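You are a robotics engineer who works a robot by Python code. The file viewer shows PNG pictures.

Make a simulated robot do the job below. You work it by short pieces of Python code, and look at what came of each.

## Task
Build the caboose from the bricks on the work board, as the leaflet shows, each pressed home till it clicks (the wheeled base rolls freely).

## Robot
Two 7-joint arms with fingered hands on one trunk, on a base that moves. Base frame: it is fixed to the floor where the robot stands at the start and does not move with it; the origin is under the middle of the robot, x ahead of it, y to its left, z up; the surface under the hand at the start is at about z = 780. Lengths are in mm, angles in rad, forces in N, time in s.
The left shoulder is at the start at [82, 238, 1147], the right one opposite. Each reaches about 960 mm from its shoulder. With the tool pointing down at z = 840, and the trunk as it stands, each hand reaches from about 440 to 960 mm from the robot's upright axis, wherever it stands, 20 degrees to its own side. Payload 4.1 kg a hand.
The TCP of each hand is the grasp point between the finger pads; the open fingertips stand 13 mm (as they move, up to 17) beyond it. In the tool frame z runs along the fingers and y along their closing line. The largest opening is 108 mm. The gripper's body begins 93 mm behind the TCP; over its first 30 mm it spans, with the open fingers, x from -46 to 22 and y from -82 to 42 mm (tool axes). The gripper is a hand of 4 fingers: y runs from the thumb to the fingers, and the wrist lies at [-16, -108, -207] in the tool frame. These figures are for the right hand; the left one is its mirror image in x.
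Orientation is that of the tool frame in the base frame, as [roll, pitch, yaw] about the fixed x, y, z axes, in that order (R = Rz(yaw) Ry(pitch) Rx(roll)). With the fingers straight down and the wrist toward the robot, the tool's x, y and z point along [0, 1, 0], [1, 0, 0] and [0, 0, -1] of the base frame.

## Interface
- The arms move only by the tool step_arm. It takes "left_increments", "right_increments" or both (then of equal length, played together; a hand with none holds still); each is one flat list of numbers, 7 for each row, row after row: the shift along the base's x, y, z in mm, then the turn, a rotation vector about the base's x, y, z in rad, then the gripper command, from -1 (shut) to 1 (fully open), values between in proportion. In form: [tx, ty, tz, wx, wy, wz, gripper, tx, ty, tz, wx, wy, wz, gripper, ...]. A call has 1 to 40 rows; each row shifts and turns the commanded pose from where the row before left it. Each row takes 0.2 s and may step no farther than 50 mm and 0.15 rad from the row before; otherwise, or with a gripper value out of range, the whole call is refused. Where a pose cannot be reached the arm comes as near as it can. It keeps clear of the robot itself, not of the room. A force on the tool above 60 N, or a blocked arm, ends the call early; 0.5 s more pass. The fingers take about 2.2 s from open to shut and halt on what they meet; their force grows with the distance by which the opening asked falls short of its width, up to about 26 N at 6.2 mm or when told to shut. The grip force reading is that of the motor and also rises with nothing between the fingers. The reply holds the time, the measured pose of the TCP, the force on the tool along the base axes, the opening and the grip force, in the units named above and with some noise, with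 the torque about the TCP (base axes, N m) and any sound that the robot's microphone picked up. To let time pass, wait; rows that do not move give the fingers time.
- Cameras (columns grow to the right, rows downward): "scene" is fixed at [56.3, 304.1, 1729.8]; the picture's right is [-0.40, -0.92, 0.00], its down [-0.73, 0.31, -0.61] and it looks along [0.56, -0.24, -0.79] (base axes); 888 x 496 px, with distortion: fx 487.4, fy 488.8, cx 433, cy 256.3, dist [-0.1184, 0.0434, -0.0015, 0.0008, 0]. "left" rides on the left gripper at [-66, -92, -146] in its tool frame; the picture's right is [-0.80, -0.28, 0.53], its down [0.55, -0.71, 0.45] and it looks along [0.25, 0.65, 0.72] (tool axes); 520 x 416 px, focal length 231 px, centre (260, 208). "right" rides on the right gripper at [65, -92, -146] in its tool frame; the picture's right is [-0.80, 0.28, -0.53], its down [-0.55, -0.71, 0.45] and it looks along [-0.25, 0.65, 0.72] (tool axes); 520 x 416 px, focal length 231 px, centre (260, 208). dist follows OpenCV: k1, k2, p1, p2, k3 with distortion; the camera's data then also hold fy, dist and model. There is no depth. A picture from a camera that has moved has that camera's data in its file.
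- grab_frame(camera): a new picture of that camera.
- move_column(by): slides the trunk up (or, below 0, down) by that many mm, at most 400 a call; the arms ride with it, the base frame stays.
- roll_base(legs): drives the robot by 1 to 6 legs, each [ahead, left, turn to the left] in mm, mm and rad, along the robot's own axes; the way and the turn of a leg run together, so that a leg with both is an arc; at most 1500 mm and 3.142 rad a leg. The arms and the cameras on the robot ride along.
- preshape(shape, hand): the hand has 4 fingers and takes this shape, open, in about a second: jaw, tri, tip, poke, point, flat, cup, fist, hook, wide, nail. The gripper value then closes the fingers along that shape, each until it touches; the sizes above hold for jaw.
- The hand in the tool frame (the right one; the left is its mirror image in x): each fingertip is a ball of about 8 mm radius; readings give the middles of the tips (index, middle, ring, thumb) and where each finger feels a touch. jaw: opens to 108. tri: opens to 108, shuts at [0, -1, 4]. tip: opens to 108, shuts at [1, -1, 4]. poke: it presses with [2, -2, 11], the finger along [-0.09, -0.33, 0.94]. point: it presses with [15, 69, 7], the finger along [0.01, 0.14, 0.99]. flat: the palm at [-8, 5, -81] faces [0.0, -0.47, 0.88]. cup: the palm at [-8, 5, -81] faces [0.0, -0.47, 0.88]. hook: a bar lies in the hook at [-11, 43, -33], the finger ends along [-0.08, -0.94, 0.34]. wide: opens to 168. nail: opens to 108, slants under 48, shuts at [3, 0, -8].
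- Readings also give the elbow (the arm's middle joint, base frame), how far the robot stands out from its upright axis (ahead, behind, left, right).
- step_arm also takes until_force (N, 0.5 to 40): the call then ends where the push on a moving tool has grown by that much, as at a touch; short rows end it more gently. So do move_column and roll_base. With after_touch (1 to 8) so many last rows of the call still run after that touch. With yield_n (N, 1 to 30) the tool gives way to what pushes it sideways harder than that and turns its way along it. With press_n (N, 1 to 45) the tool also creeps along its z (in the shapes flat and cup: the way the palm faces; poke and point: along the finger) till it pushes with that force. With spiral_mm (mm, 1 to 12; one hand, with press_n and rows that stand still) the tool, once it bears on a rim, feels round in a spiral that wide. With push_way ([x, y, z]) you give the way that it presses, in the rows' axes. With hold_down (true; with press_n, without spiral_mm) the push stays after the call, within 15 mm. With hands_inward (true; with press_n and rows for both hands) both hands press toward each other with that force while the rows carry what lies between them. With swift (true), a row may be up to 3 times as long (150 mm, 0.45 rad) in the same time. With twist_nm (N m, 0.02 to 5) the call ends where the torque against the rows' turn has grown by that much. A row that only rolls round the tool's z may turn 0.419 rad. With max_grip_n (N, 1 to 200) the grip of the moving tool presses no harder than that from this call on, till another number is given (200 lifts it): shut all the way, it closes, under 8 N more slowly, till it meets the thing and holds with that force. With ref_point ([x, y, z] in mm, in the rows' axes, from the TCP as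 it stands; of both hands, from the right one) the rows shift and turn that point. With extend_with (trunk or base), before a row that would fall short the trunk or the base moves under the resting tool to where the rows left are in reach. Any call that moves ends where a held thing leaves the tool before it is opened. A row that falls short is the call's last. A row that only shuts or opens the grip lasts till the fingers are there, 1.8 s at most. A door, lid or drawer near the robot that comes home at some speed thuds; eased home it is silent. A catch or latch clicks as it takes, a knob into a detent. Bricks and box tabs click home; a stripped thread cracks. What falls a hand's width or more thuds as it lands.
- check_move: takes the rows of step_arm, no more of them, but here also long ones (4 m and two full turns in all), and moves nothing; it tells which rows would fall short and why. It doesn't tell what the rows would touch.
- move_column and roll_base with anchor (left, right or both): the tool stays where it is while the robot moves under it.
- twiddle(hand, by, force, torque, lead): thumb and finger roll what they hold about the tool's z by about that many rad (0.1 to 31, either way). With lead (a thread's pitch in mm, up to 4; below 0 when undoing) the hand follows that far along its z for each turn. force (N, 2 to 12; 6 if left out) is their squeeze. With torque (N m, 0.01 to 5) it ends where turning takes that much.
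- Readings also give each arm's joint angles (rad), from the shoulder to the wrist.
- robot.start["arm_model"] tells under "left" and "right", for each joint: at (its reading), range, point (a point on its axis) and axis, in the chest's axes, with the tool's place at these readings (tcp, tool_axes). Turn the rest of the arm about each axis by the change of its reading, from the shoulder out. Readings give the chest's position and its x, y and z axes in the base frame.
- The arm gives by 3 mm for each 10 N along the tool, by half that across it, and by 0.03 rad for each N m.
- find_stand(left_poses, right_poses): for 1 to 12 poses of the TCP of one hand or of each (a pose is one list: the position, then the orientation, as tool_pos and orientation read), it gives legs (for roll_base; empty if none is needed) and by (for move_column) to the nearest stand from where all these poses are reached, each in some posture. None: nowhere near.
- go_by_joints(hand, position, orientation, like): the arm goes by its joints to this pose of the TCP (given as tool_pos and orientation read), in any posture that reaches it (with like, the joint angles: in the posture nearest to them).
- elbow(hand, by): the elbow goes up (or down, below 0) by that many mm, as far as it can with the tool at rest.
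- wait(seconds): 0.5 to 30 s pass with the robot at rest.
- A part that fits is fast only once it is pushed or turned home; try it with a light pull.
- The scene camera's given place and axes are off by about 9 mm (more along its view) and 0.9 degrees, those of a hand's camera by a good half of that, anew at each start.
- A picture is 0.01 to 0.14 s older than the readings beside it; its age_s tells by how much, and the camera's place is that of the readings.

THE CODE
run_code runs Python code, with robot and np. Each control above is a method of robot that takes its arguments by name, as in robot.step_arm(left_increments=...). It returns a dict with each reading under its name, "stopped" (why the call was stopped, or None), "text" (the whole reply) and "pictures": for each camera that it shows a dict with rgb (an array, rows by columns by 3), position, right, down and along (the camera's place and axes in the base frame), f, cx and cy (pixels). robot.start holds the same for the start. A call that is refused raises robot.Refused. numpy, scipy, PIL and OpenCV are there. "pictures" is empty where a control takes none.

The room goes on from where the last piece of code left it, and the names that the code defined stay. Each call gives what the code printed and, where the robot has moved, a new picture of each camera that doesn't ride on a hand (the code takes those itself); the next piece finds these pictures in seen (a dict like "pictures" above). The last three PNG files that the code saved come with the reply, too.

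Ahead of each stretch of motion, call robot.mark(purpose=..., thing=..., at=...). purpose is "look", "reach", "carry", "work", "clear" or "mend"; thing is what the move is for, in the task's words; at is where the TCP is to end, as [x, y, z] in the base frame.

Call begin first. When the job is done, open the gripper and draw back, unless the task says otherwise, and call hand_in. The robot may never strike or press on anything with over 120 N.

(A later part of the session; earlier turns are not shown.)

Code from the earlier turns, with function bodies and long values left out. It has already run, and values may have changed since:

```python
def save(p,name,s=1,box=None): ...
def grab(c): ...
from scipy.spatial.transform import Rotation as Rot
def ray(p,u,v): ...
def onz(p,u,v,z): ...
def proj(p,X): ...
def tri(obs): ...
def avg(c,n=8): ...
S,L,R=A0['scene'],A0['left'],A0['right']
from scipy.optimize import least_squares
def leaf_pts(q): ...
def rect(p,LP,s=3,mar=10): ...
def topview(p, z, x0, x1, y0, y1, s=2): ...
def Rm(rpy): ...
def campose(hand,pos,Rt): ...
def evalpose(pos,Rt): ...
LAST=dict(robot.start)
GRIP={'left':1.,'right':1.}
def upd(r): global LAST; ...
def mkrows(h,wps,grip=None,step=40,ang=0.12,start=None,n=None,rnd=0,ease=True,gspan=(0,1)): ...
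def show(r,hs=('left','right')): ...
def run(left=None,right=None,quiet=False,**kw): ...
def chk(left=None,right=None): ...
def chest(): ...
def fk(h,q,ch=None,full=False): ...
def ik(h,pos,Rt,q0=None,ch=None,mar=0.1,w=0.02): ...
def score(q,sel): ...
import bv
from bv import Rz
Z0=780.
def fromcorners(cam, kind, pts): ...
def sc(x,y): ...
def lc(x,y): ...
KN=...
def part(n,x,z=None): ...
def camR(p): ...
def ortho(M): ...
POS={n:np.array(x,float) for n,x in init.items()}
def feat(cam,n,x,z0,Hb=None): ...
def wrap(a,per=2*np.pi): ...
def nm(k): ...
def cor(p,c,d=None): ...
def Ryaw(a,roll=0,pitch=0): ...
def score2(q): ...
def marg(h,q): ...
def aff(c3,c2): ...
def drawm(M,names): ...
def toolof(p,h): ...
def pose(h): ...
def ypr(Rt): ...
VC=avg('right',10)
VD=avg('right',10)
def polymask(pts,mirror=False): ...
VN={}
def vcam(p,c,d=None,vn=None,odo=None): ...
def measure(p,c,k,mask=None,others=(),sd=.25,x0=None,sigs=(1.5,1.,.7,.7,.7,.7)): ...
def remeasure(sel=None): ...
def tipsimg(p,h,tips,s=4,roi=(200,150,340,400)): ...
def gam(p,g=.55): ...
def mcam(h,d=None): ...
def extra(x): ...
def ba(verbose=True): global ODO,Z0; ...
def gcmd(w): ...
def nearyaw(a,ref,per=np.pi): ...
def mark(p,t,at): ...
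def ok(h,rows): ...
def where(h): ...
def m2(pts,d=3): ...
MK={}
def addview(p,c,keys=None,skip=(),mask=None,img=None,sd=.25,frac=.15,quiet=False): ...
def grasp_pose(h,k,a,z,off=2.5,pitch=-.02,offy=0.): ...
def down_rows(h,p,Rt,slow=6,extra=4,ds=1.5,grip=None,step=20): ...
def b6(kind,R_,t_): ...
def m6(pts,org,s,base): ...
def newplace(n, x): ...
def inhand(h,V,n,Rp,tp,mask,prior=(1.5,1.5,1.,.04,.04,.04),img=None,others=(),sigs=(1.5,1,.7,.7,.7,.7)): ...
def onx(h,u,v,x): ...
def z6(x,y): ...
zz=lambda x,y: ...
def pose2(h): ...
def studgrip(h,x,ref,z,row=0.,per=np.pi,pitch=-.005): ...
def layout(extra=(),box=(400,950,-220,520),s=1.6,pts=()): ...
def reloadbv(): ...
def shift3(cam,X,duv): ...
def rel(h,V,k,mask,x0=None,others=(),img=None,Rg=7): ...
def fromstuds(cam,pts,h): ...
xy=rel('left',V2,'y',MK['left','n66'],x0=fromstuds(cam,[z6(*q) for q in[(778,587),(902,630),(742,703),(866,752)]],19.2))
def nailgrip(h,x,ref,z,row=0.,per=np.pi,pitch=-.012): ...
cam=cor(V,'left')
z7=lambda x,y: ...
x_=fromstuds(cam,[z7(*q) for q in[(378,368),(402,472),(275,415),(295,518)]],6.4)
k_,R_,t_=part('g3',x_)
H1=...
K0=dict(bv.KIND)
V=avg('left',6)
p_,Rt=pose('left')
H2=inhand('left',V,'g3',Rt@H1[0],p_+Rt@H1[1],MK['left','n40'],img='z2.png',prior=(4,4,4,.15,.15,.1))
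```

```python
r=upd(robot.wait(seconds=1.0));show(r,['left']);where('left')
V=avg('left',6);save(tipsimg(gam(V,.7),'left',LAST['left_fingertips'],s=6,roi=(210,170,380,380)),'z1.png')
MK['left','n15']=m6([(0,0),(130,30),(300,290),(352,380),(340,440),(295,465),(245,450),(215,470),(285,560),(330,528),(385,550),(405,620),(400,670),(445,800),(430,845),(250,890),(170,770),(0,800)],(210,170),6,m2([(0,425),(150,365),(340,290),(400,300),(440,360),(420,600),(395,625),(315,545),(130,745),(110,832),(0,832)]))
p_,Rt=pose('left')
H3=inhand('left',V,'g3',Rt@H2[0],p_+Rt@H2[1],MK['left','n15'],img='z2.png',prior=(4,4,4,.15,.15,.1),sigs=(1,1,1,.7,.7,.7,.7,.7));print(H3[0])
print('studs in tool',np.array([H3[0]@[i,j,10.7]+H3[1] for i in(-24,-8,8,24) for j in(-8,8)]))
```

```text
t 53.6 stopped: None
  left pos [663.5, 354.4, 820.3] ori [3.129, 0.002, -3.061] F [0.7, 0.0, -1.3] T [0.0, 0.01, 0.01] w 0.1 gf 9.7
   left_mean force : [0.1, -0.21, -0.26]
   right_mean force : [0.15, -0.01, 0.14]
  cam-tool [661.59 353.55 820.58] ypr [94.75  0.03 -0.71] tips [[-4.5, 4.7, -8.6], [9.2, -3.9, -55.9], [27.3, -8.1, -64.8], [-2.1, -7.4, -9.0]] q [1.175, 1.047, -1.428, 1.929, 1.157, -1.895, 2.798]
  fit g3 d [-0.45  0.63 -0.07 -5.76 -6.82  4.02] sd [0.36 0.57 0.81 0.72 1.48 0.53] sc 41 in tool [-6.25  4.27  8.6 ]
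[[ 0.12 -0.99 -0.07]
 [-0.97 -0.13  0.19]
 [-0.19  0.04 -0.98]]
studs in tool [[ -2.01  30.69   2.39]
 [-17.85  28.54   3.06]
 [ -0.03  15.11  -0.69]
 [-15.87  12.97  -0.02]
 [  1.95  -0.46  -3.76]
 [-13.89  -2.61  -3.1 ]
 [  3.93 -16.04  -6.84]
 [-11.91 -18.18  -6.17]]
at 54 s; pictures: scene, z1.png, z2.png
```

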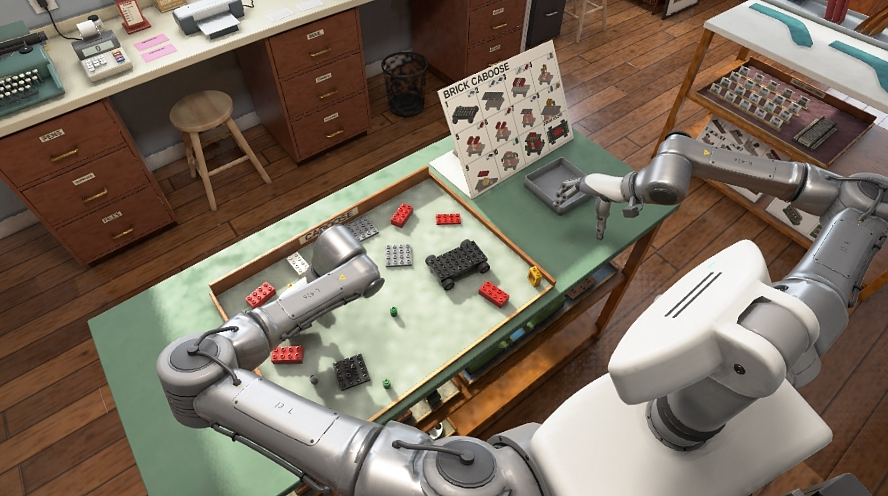

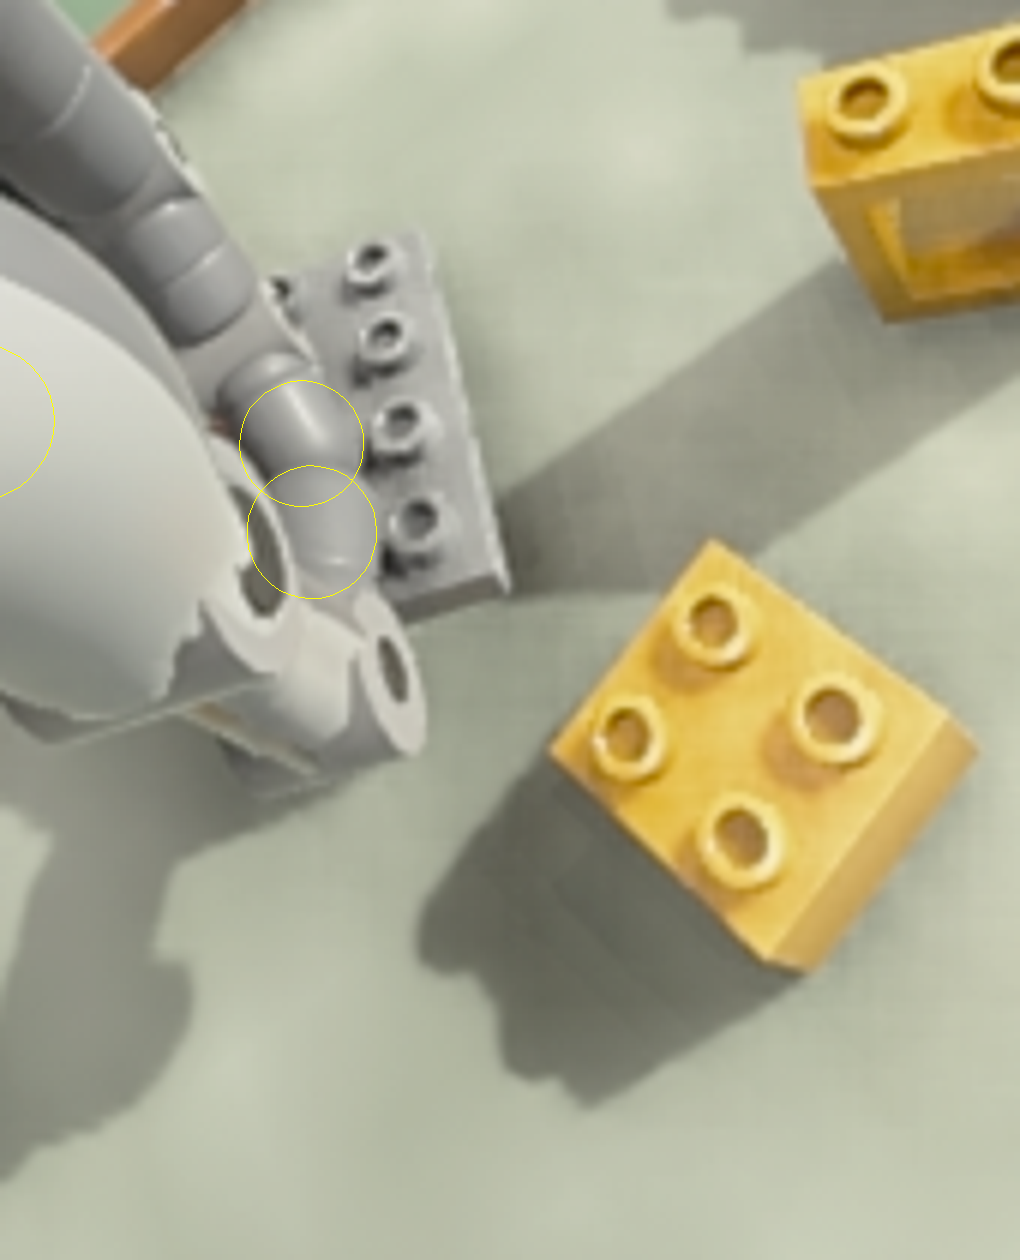

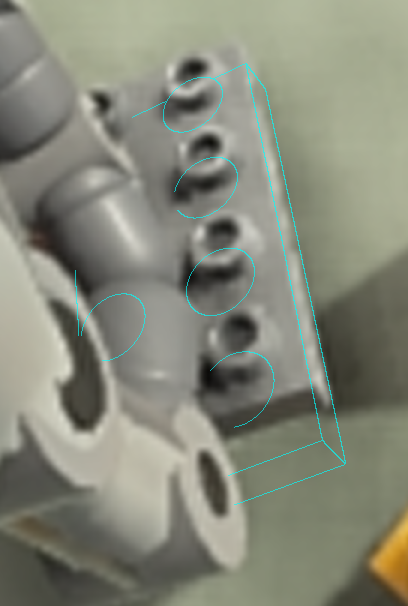

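```python
def pnp(h,V,P3,uv,R_,t_):
    cam=cor(V,h)
    f=lambda x:(bv.proj(cam,np.array(P3,float)@(Rot.from_rotvec(x[3:]).as_matrix()@R_).T+t_+x[:3])-np.array(uv)).ravel()
    s=least_squares(f,np.zeros(6));print('pnp res',np.abs(s.fun).max());return Rot.from_rotvec(s.x[3:]).as_matrix()@R_,t_+s.x[:3]
P3=[[-23.9,8,10.7],[-8,8,10.7],[8,8,10.7],[23.9,8,10.7],[-23.9,-8,10.7],[31.6,15.6,6.4],[31.6,15.6,0],[-31.6,15.6,6.4]]
Rw,tw=pnp('left',V,P3,[z7(*q) for q in[(370,260),(383,338),(400,423),(418,518),(277,293),(497,565),(511,592),(412,232)]],Rt@H2[0],p_+Rt@H2[1])
print(tw,np.degrees(Rot.from_matrix(Rw).as_euler('ZYX')))
MK['left','n0']=m6([(0,0),(100,20),(250,260),(320,360),(368,430),(360,480),(380,530),(372,585),(405,620),(430,720),(415,760),(250,810),(170,720),(0,750)],(210,170),6,m2([(0,425),(150,365),(340,290),(400,300),(440,360),(420,600),(395,625),(315,545),(130,745),(110,832),(0,832)]))
H3=inhand('left',V,'g3',Rw,tw,MK['left','n0'],img='z2.png',prior=(4,4,4,.15,.15,.1),sigs=(1,.7,.7,.7,.7,.7));print(H3[0])
print('studs in tool',np.array([H3[0]@[i,j,10.7]+H3[1] for i in(-24,-8,8,24) for j in(-8,8)]))
print('corners world',np.array([p_+Rt@(H3[0]@[i,j,0]+H3[1]) for i in(-31.7,31.7) for j in(-15.8,15.8)]))
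sv=avg('scene',8);save(gam(sv,.7),'z1.png',10,(250,280,350,360))
```

```text
pnp res 0.4712112618730089
[662.98 372.48 801.43] [-91.5   -8.35 -12.28]
  fit g3 d [ 0.44  0.42 -0.11  1.22 -2.02 -1.06] sd [0.13 0.19 0.27 0.27 0.55 0.18] sc 31 in tool [-3.44 18.9  19.5 ]
[[ 0.13 -0.97 -0.19]
 [-0.98 -0.15  0.11]
 [-0.13  0.17 -0.98]]
studs in tool [[ -0.86  44.86  10.91]
 [-16.42  42.4   13.71]
 [  1.24  29.14   8.75]
 [-14.33  26.68  11.55]
 [  3.33  13.43   6.59]
 [-12.23  10.97   9.39]
 [  5.42  -2.29   4.43]
 [-10.14  -4.75   7.23]]
corners world [[649.46 405.44 800.22]
 [680.48 403.21 794.62]
 [646.36 342.59 808.01]
 [677.38 340.37 802.41]]
at 54 s; pictures: z2.png, z1.png
```

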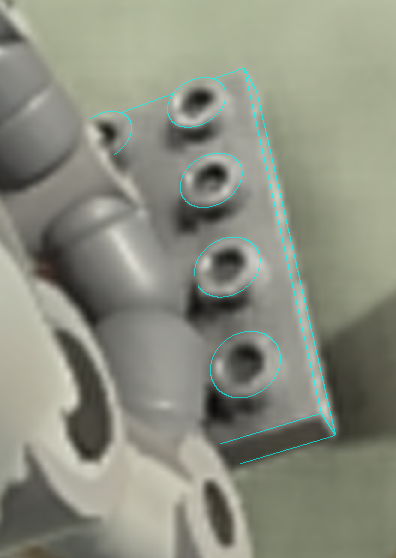

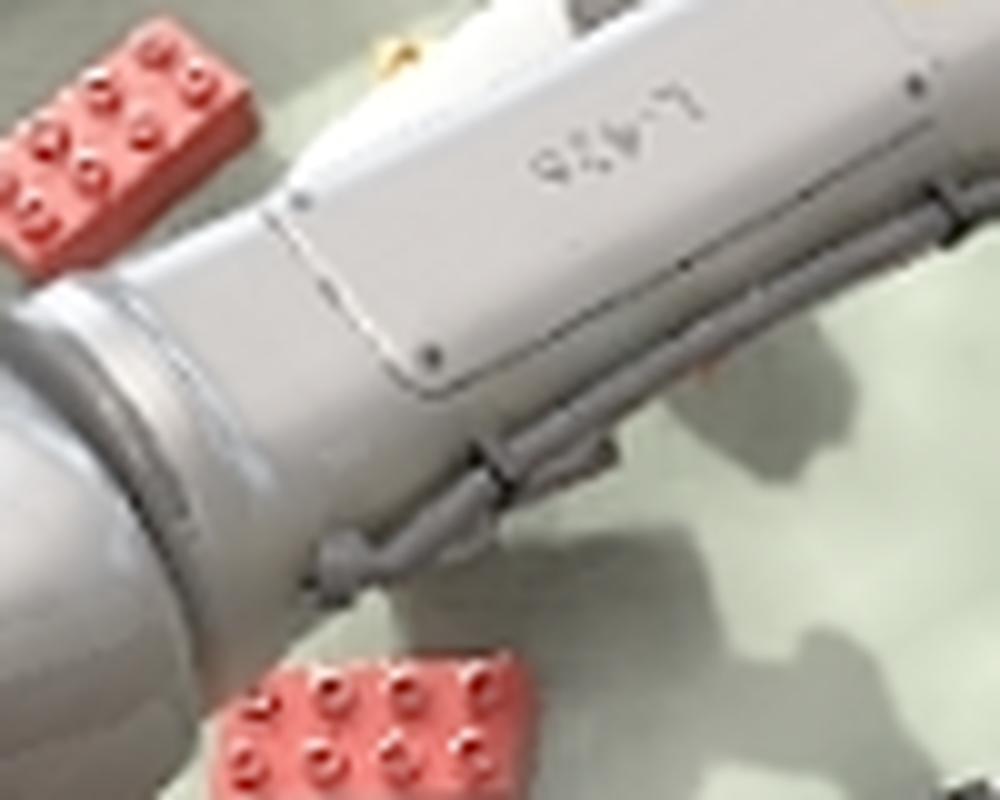

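```python
Vb=grab('left');print(Vb['age_s'],np.abs(Vb['rgb'].astype(float)-V['rgb']).mean())
mark('mend','grey 2x4 plate',[662,354,813])
r=run(left=[[0,0,-3.5,0,0,0,-1]]*2);where('left')
V=avg('left',6);save(tipsimg(gam(V,.7),'left',LAST['left_fingertips'],s=6,roi=(210,170,380,380)),'z1.png')
```

```text
0.053 2.948895155325444
t 54.5 stopped: None
  left pos [661.8, 353.6, 814.0] ori [3.129, 0.002, -3.061] F [-0.3, 1.0, -1.2] T [0.03, 0.05, -0.01] w 0.1 gf 9.7
   left joints allow a turn about the tool's z of : [2.269, -0.175]
  cam-tool [662.61 353.2  814.56] ypr [94.7  -0.02 -0.74] tips [[-4.5, 4.7, -8.6], [9.7, -3.1, -62.7], [26.6, -4.1, -71.6], [-2.1, -7.4, -9.0]] q [1.166, 1.04, -1.431, 1.922, 1.147, -1.888, 2.801]
at 54 s; pictures: scene, z1.png
```

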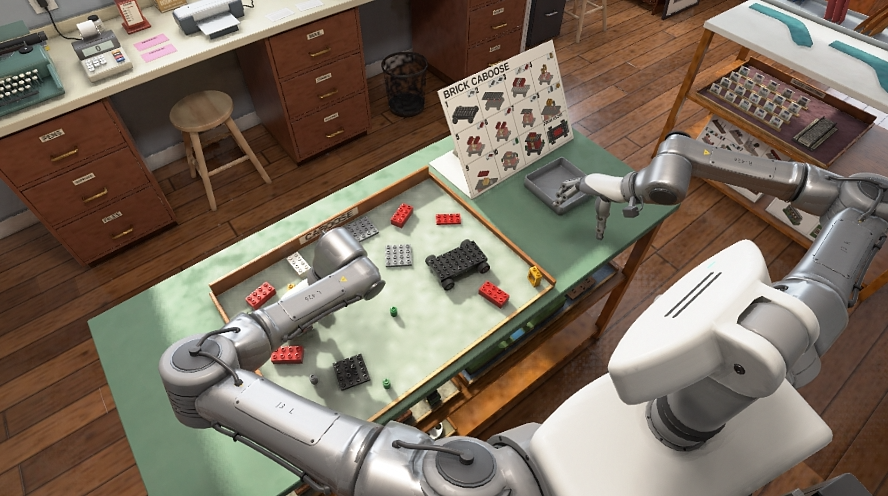

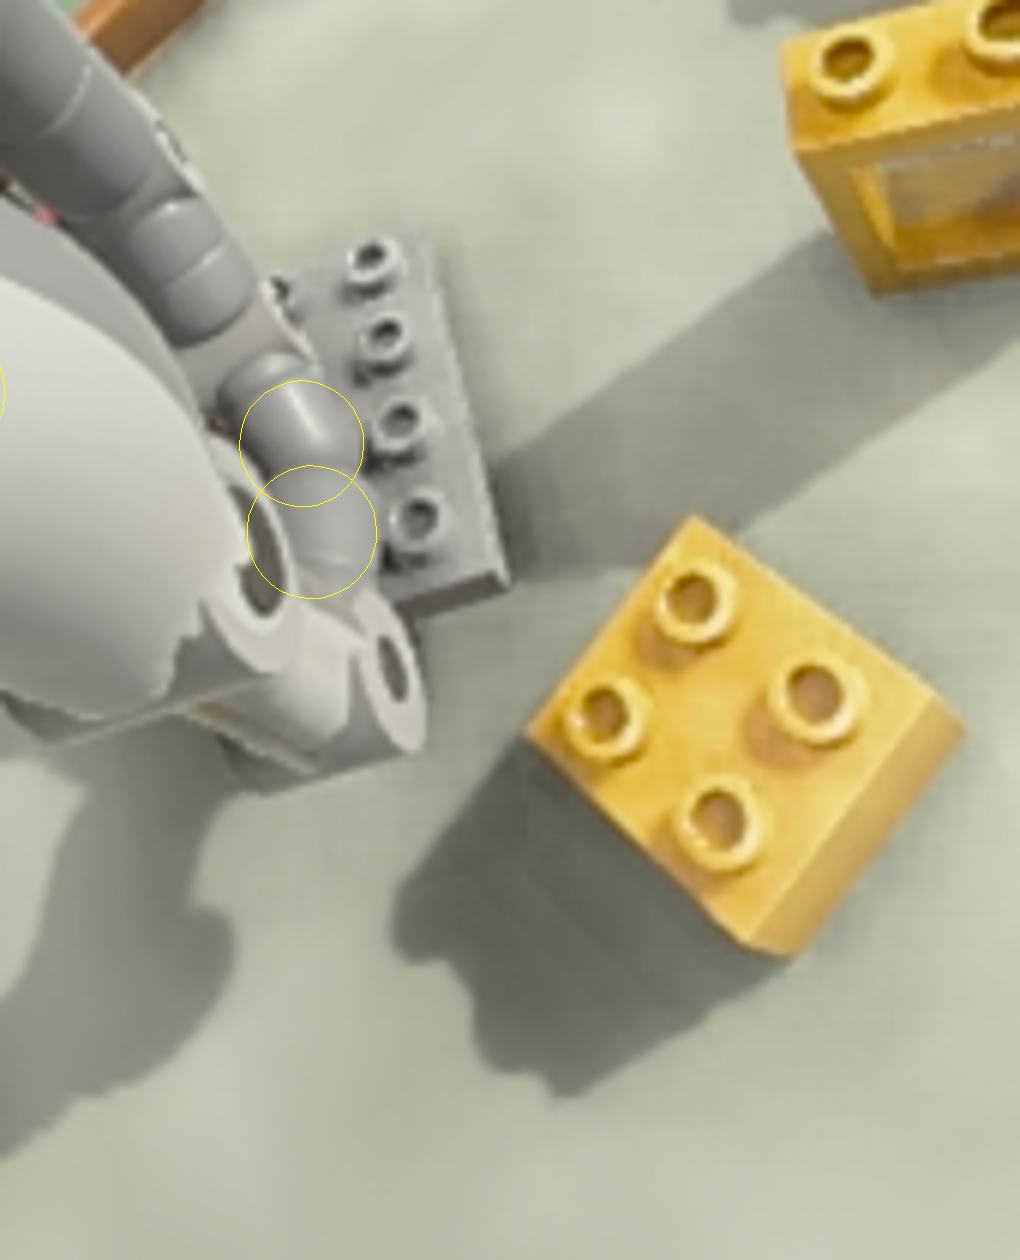

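```python
Hh=H3;ims=[]
for i in range(5):
    r=run(left=[[0,0,-2,0,0,0,-1]]*2+[[0,0,0,0,0,0,-1]],quiet=True)
    V=avg('left',4);p_,Rt=pose('left');print(p_[2].round(1),r['left_tool_pos'][2],r['left_wrist_force'],r['left_ft_torque'],r.get('left_touch'),r['stopped'])
    Hh=inhand('left',V,'g3',Rt@Hh[0],p_+Rt@Hh[1],MK['left','n0'],prior=(4,4,4,.15,.15,.1),sigs=(2,1.5,1,1,.7,.7,.7,.7))
    print('   corner z',np.array([p_+Rt@(Hh[0]@[i,j,0]+Hh[1]) for i in(-31.7,31.7) for j in(-15.8,15.8)])[:,2])
    ims.append(bv.overlay(cor(V,'left'),[('p24',Rt@Hh[0],p_+Rt@Hh[1])],s=5,mask=MK['left','n0'],roi=(235,190,320,300)))
    if r['left_wrist_force'][2]>3: break
save(bv.tile(ims),'z1.png')
```

```text
809.2 809.8 [0.5, -0.7, -0.4] [0.0, 0.0, 0.02] None stopped in row 3 (left hand): the held thing left the tool; the commanded pose is now the measured one
  fit g3 d [ 0.72 -2.03 -0.31 -6.95 -6.67  6.1 ] sd [0.31 0.54 0.79 0.58 1.34 0.45] sc 34 in tool [-4.   16.91 19.79]
   corner z [782.93 781.11 798.16 796.33]
806.0 806.7 [-0.7, -0.3, 0.1] [0.0, 0.05, 0.0] None None
  fit g3 d [-1.54 -0.29 -0.52  1.61 -4.17  3.17] sd [0.4  0.63 0.99 0.75 1.96 0.61] sc 40 in tool [-2.45 16.84 20.31]
   corner z [778.72 779.25 792.6  793.13]
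801.7 802.9 [-0.1, -0.3, 1.3] [0.01, 0.01, -0.03] None None
  fit g3 d [-0.34 -1.09  1.25  4.31 -5.39 -1.03] sd [0.42 0.61 0.87 0.69 1.64 0.59] sc 37 in tool [-2.09 15.79 19.12]
   corner z [776.15 779.79 785.64 789.28]
799.3 799.8 [1.3, -1.3, 8.0] [0.02, -0.02, 0.0] None None
  fit g3 d [-0.86 -1.62  4.92  5.15 15.46 -2.68] sd [0.19 0.27 0.4  0.45 0.86 0.3 ] sc 26 in tool [-1.11 14.3  14.18]
   corner z [785.89 781.17 789.31 784.59]
at 62 s; pictures: scene, z1.png
```

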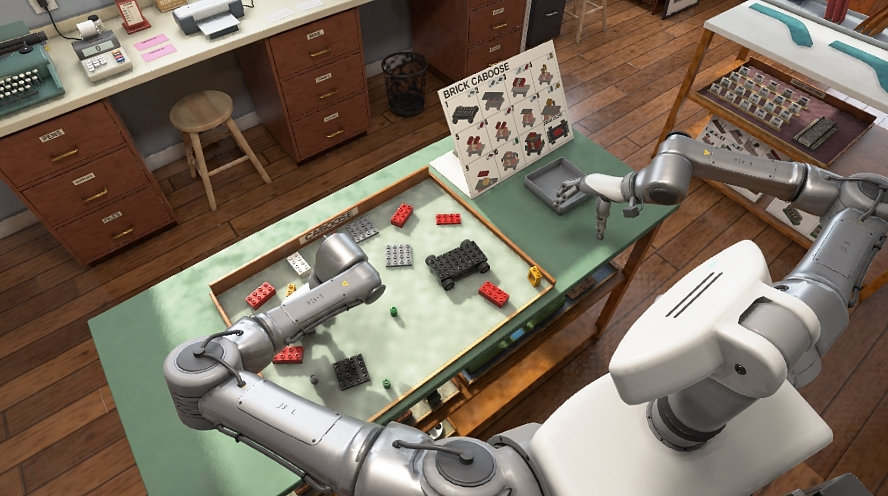

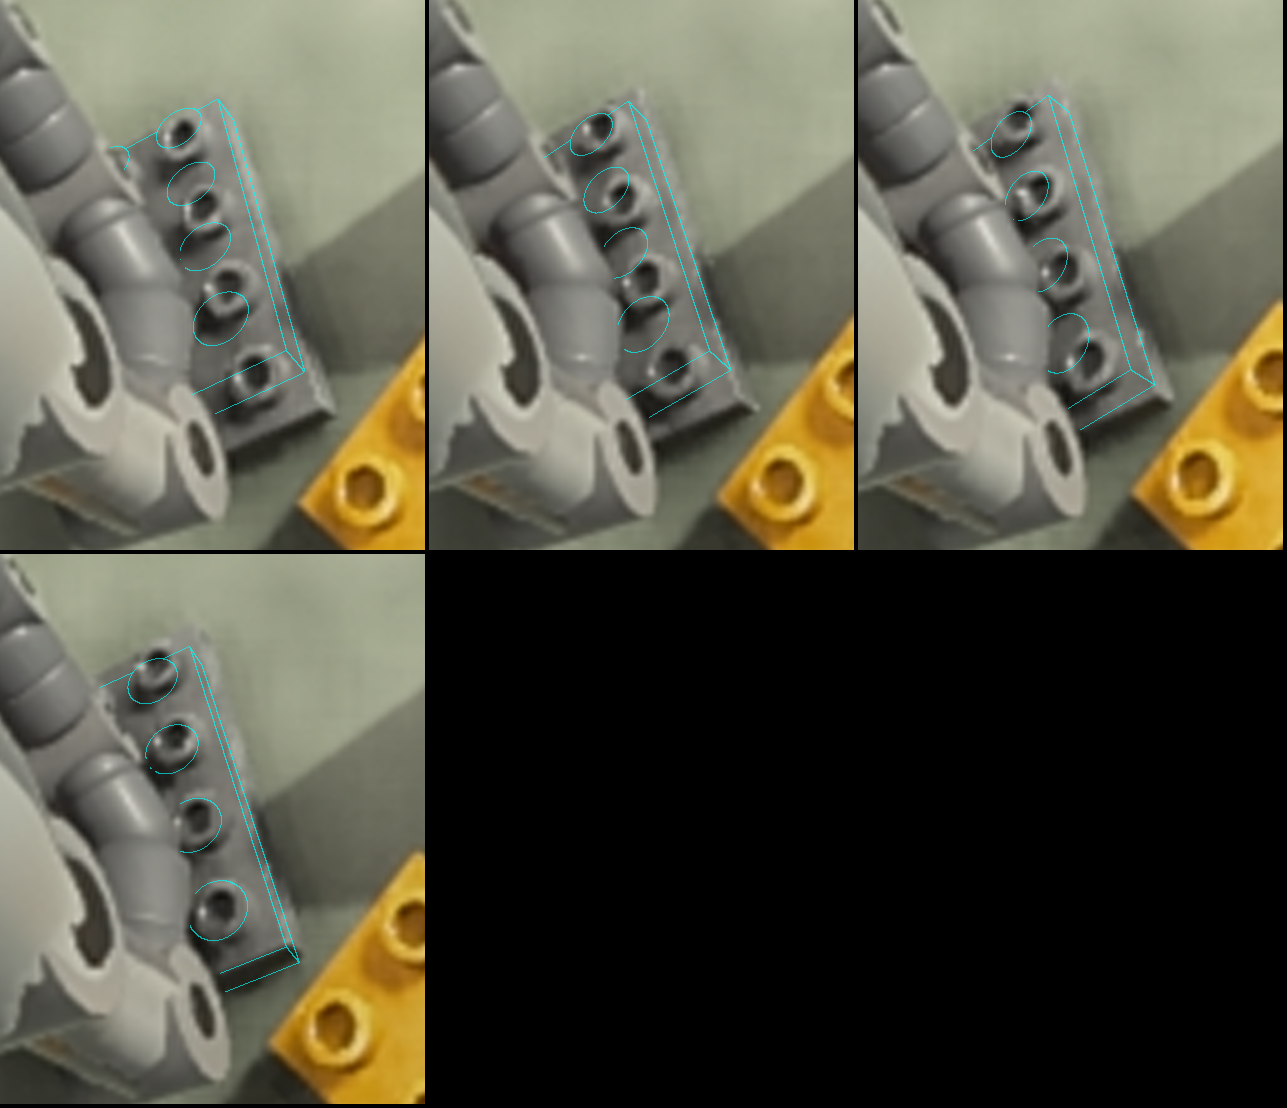

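```python
z5=lambda x,y:(235+(x+.5)/5-.5,190+(y+.5)/5-.5)
cam=cor(V,'left');A_=onz(cam,*z5(157,668-554),Z0+10.7);B_=onz(cam,*z5(220,910-554),Z0+10.7);print(A_,B_,np.linalg.norm(A_-B_))
d=B_-A_;a_=np.arctan2(d[1],d[0]);x_=np.r_[((A_+B_)/2-Rz(a_)@[0,8,0])[:2],a_]
x=rel('left',V,'g3',MK['left','n0'],x0=x_,img='z1.png',Rg=3)
k_,R_,t_=part('g3',x);Hh=inhand('left',V,'g3',R_,t_,MK['left','n0'],prior=(4,4,4,.001,.001,.1),sigs=(1,.7,.7,.7,.7),img='z2.png')
print('studs in tool',np.array([Hh[0]@[i,j,10.7]+Hh[1] for i in(-24,-8,8,24) for j in(-8,8)]));print(LAST['left_fingertips'])
for k in ['y','w1']:
    xx=rel('left',V,k,MK['left','n0']);k_,R2,t2=part(k,xx);inhand('left',V,k,R2,t2,MK['left','n0'],prior=(4,4,4,.001,.001,.1),sigs=(1,.7,.7,.7,.7))
```

```text
[675.05 388.57 799.68] [673.69 342.02 799.68] 46.56456374484391
   g3 [666.   366.53] -91.9 coarse [ 0. -1.] 0.41/0.27 sc 24 in tool [-5.19 13.01 10.44]
  fit g3 d [-0.29  0.46 -0.76 -0.    0.    0.02] sd [0.13 0.19 0.28 0.06 0.06 0.18] sc 24 in tool [-4.94 13.48 11.2 ]
studs in tool [[  0.23  38.35   0.74]
 [-15.66  36.52   0.75]
 [  2.06  22.45   0.57]
 [-13.83  20.62   0.59]
 [  3.9    6.56   0.41]
 [-12.     4.73   0.43]
 [  5.73  -9.33   0.25]
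 [-10.17 -11.17   0.26]]
[[-4.5, 2.7, -8.1], [8.7, -4.0, -60.0], [27.1, -5.7, -69.1], [-3.5, -5.9, -9.6]]
   y [699.65 311.84] -61.4 coarse [1. 0.] 0.60/0.30 sc 26 in tool [-34.29 -44.24   9.93]
  fit y d [-0.03  0.03 -0.11  0.    0.01  0.  ] sd [0.06 0.07 0.18 0.06 0.06 0.15] sc 26 in tool [-34.26 -44.21  10.05]
   w1 [752.4  359.45] 159.6 coarse [-1.  3.] 0.54/0.30 sc 30 in tool [-90.74  -1.07  10.49]
  fit w1 d [ 0.31  1.23 -1.72  0.   -0.    0.23] sd [0.06 0.17 0.22 0.06 0.05 0.21] sc 28 in tool [-91.14   0.11  12.23]
at 62 s; pictures: z1.png, z2.png
```

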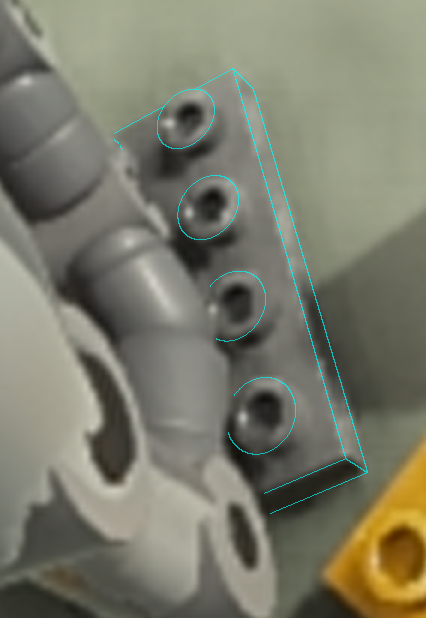

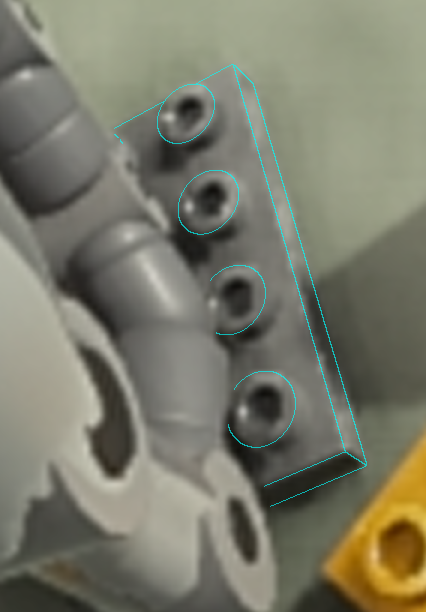

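```python
newplace('g3',x)
def blockgrip(h,x,ref,z,off=(0,0),per=np.pi,pitch=-.012):
    """nail pinch on the 2x2 block of studs at 'off' (along the pinch line, to its left) from the piece's centre"""
    sg=1 if h=='left' else -1
    ax=nearyaw(x[2],ref,per);Rt=Ryaw(ax+sg*.05,pitch=pitch)
    p=np.r_[x[:2],0]+Rz(ax)@np.array([off[0],off[1],0])+Rt[:,0]*1.8*sg+Rt[:,1]*.6;p[2]=z
    return p,Rt
gp,gR=blockgrip('left',x,1.5,808);p0,R0_=pose('left');print(gp,ypr(gR))
r0=np.array([[0,0,6,0,0,0,-1],[0,0,6,0,0,0,-1]])
r1=mkrows('left',[(gp,gR)],start=(p0+[0,0,12-2.4],R0_),n=4,grip=gcmd(21),gspan=(0,.1))
r=run(left=np.r_[r0,r1],max_grip_n=4);where('left')
V=avg('left',6);save(tipsimg(gam(V,.7),'left',LAST['left_fingertips'],s=6,roi=(210,170,380,380)),'z1.png')
```

```text
[664.19 367.11 808.  ] [90.93  0.   -0.69]
t 63.3 stopped: None
  left pos [664.1, 369.8, 808.3] ori [3.128, -0.004, -3.124] F [-0.5, -0.4, -0.1] T [0.03, -0.01, 0.02] w 22.3 gf 0.1
   left joints allow a turn about the tool's z of : [2.269, -0.349]
  cam-tool [663.64 368.82 808.35] ypr [90.82  0.29 -0.82] tips [[-2.1, 18.1, -8.9], [9.0, -5.5, -51.0], [26.4, -7.6, -59.9], [-0.2, -18.6, -9.2]] q [1.147, 1.07, -1.445, 1.925, 1.086, -1.845, 2.717]
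at 63 s; pictures: scene, z1.png
```

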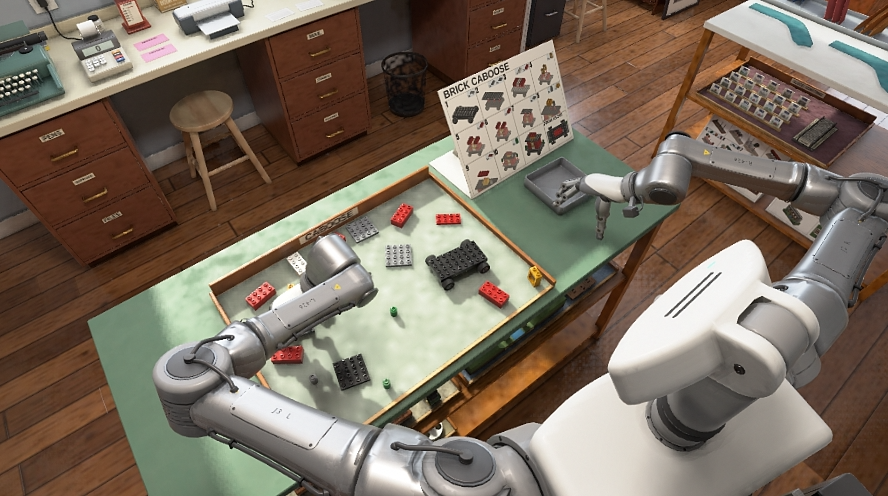

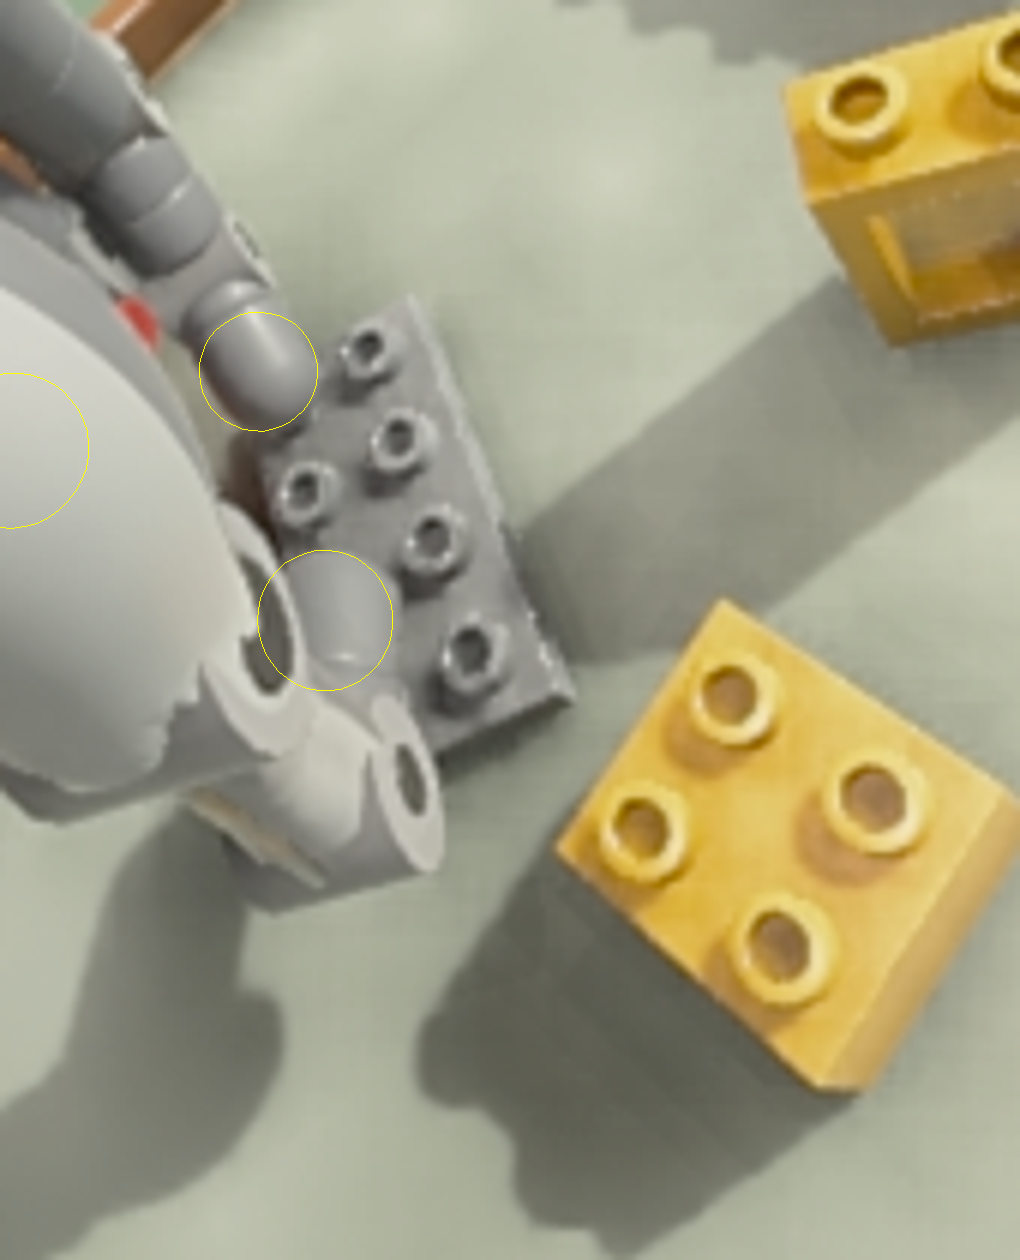

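```python
BASEM=m2([(0,425),(150,365),(340,290),(400,300),(440,360),(420,600),(395,625),(315,545),(130,745),(110,832),(0,832)])
MK['left','n21']=m6([(0,0),(110,15),(270,260),(322,350),(315,410),(275,440),(235,430),(215,480),(280,570),(320,540),(380,555),(405,610),(400,680),(445,800),(440,875),(270,918),(185,810),(0,830)],(210,170),6,BASEM)
x=rel('left',V,'g3',MK['left','n21'],x0=x,img='z2.png',Rg=4)
tips=np.array(LAST['left_fingertips']);mid=(tips[0]+tips[3])/2
p0,R0_=pose('left');ctr=p0+R0_@[mid[0],mid[1],4.4]
dxy=x[:2]-ctr[:2];print(dxy, np.degrees(np.arctan2(*(R0_@(tips[0]-tips[3]))[[1,0]])))
g=GRIP['left']
r=run(left=[[dxy[0],dxy[1],-3,0,0,0,g],[0,0,-3,0,0,0,g],[0,0,-1.5,0,0,0,g]],quiet=True)
r=run(left=[[0,0,0,0,0,0,g]]*4,press_n=3);where('left')
V=avg('left',6);save(tipsimg(gam(V,.7),'left',LAST['left_fingertips'],s=6,roi=(210,170,380,380)),'z1.png')
x=rel('left',V,'g3',MK['left','n21'],x0=x,img='z2.png',Rg=4)
```

```text
g3 [666.38 370.2 ] -92.0 coarse [-1. -4.] 0.44/0.21 sc 35 in tool [-2.85  1.07 19.38]
[1.6  1.56] 87.85327867664661
t 65.1 stopped: None
  left pos [667.1, 371.1, 799.6] ori [3.127, -0.003, -3.125] F [-0.2, -0.4, 5.0] T [-0.04, 0.01, 0.01] w 22.9 gf 0.0
   left_mean force : [-0.21, -0.12, 2.2]
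   right_mean force : [0.15, 0.2, -0.2]
   left joints allow a turn about the tool's z of : [2.443, -0.349]
  cam-tool [665.41 370.29 800.05] ypr [90.91  0.24 -0.85] tips [[-2.1, 18.1, -8.9], [9.0, -5.5, -51.0], [26.4, -7.6, -59.9], [-0.2, -18.6, -9.2]] q [1.134, 1.059, -1.45, 1.904, 1.072, -1.833, 2.71]
   g3 [666.37 370.54] -91.7 coarse [ 1. -1.] 0.43/0.24 sc 34 in tool [-1.    0.07 11.07]
at 65 s; pictures: scene, z1.png, z2.png
```

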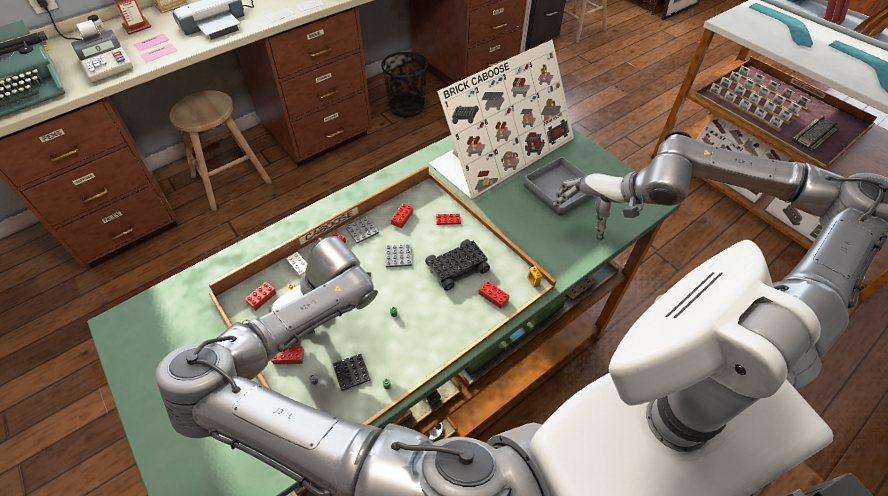

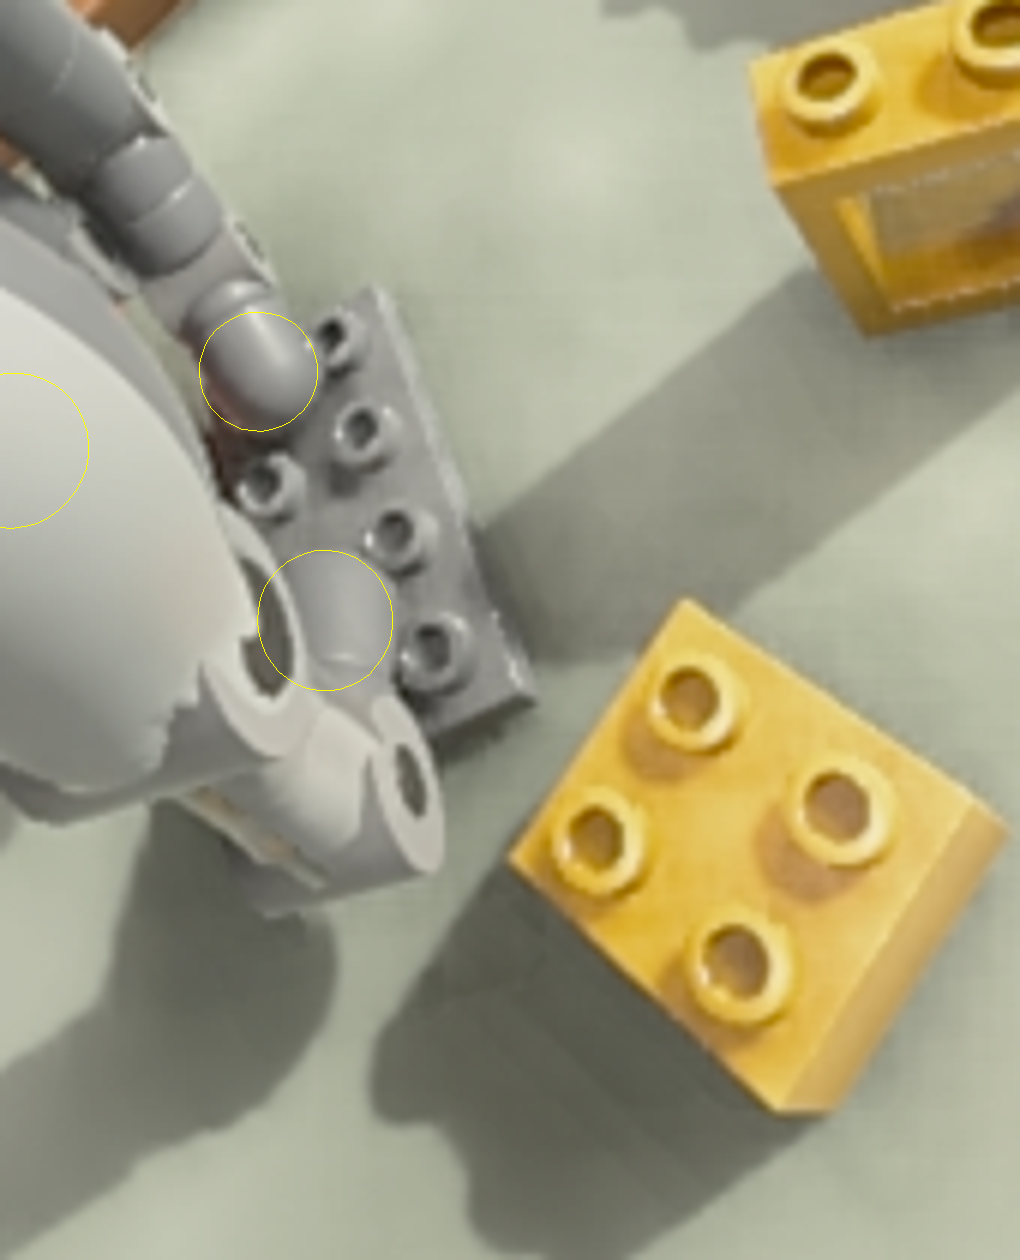

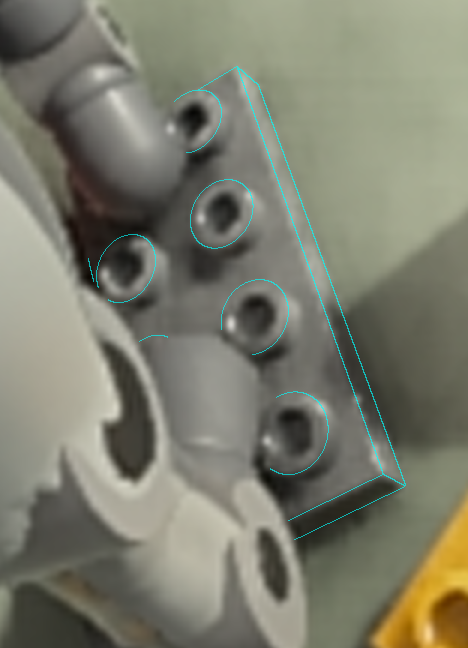

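```python
r=run(left=[[0,0,0,0,0,0,-1]]*5,max_grip_n=4);where('left')
V=avg('left',6);save(tipsimg(gam(V,.7),'left',LAST['left_fingertips'],s=6,roi=(210,170,380,380)),'z1.png')
x=rel('left',V,'g3',MK['left','n21']|MK['left','n15'],x0=x,img='z2.png',Rg=4)
```

```text
t 66.6 stopped: None
  left pos [666.8, 371.4, 799.3] ori [3.125, -0.001, -3.125] F [-1.2, 0.8, 1.7] T [0.08, -0.04, 0.03] w 0.1 gf 3.9
   left_mean force : [-0.05, -0.33, 2.26]
   right_mean force : [-0.05, -0.09, 0.05]
   left joints allow a turn about the tool's z of : [2.443, -0.349]
  cam-tool [665.1  370.59 799.72] ypr [90.94  0.22 -0.9 ] tips [[-2.9, 6.7, -7.0], [8.8, -4.4, -50.4], [26.4, -7.6, -59.9], [-1.0, -7.0, -9.2]] q [1.134, 1.059, -1.45, 1.906, 1.07, -1.833, 2.712]
   g3 [667.88 372.55] -92.8 coarse [ 4. -4.] 0.04/0.03 sc 51 in tool [-2.85  1.74 10.76]
at 67 s; pictures: scene, z1.png, z2.png
```

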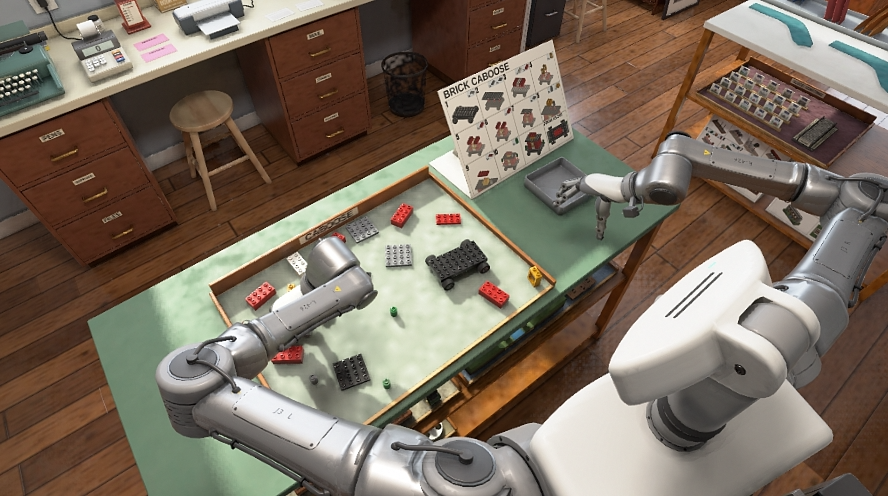

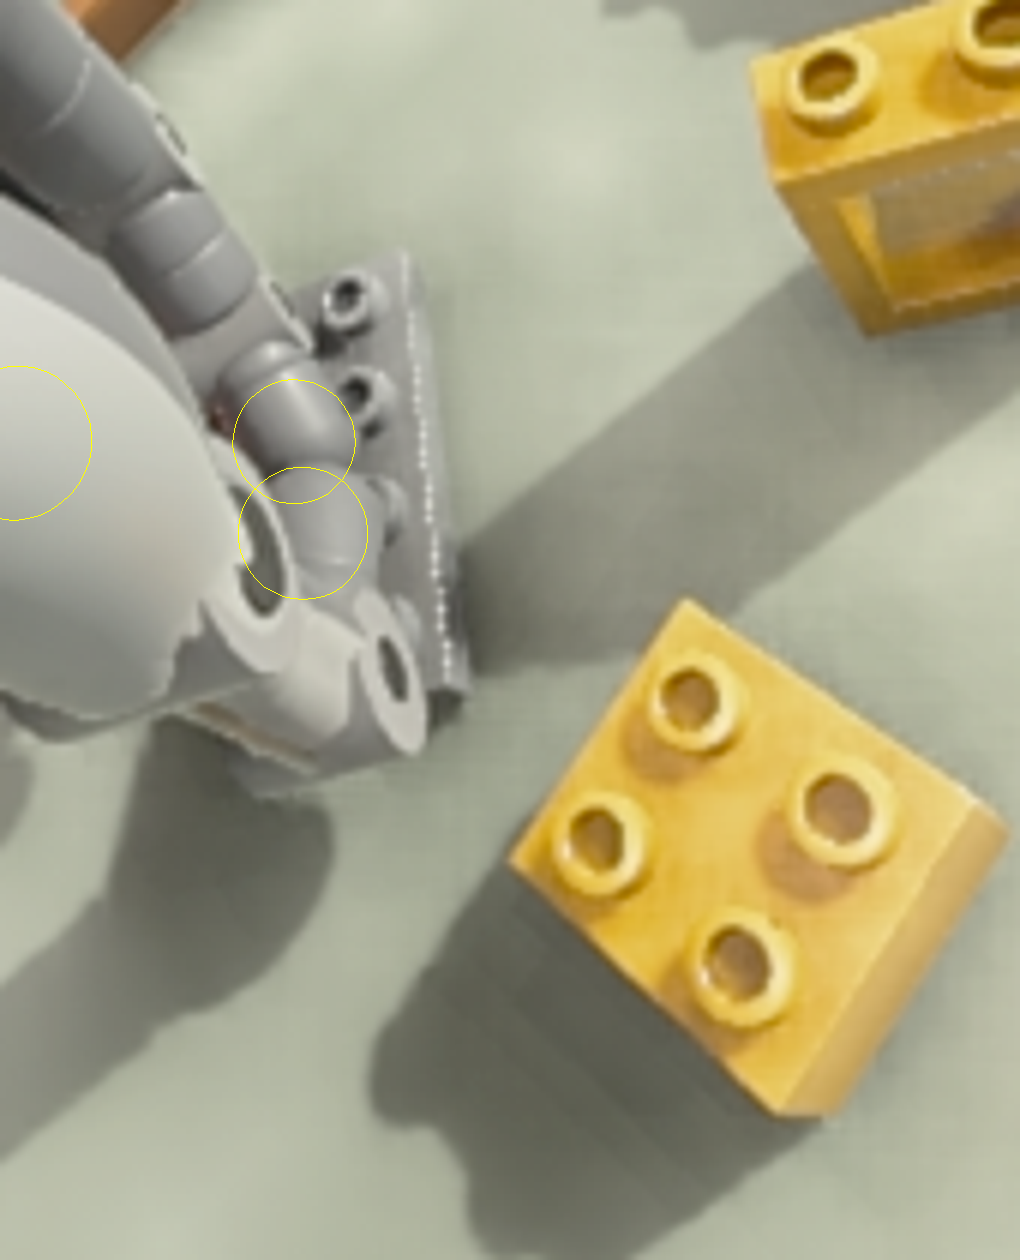

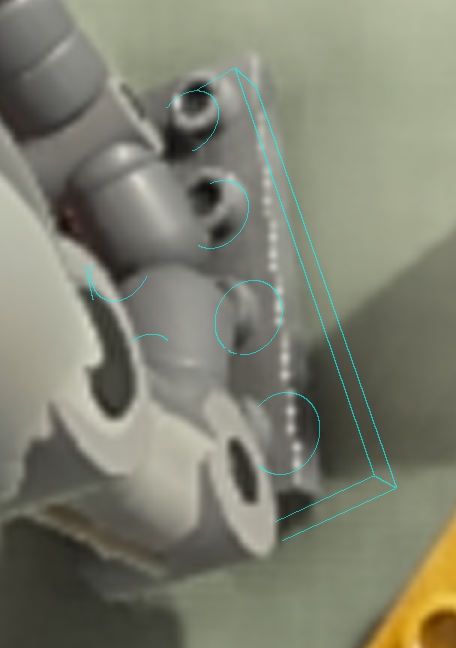

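```python
k_,R_,t_=part('g3',[666.4,370.5,np.radians(-108)])
P3=[[-23.9,8,10.7],[-8,8,10.7],[31.6,15.6,6.4],[31.6,15.6,0],[-31.6,15.6,6.4],[8,8,10.7]]
Rw,tw=pnp('left',V,P3,[z7(*q) for q in[(346,298),(354,392),(447,682),(468,692),(403,250),(362,505)]],R_,t_)
print(tw,np.degrees(Rot.from_matrix(Rw).as_euler('ZYX')))
Hh=inhand('left',V,'g3',Rw,tw,MK['left','n0'],img='z2.png',prior=(4,4,4,.15,.15,.1),sigs=(1,.7,.7,.7,.7,.7));print(Hh[0])
p_,Rt=pose('left')
print('studs in tool',np.array([Hh[0]@[i,j,10.7]+Hh[1] for i in(-24,-8,8,24) for j in(-8,8)]))
print('corners world',np.array([p_+Rt@(Hh[0]@[i,j,0]+Hh[1]) for i in(-31.7,31.7) for j in(-15.8,15.8)]))
```

```text
pnp res 0.49248323218768064
[664.17 379.85 786.55] [-104.99    0.43   -2.46]
  fit g3 d [-0.31  0.09  0.81  1.03  1.87 -0.87] sd [0.16 0.28 0.36 0.49 0.6  0.23] sc 24 in tool [ 1.03  9.17 12.52]
[[ 0.29 -0.95 -0.07]
 [-0.96 -0.29 -0.02]
 [ 0.    0.07 -1.  ]]
studs in tool [[  1.01  34.21   1.22]
 [-14.27  29.59   2.36]
 [  5.64  18.9    1.26]
 [ -9.64  14.28   2.39]
 [ 10.27   3.58   1.29]
 [ -5.01  -1.04   2.43]
 [ 14.9  -11.73   1.33]
 [ -0.38 -16.35   2.46]]
corners world [[657.39 414.72 789.11]
 [687.69 406.13 786.61]
 [640.03 353.75 788.09]
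 [670.34 345.16 785.59]]
at 67 s; pictures: z2.png
```

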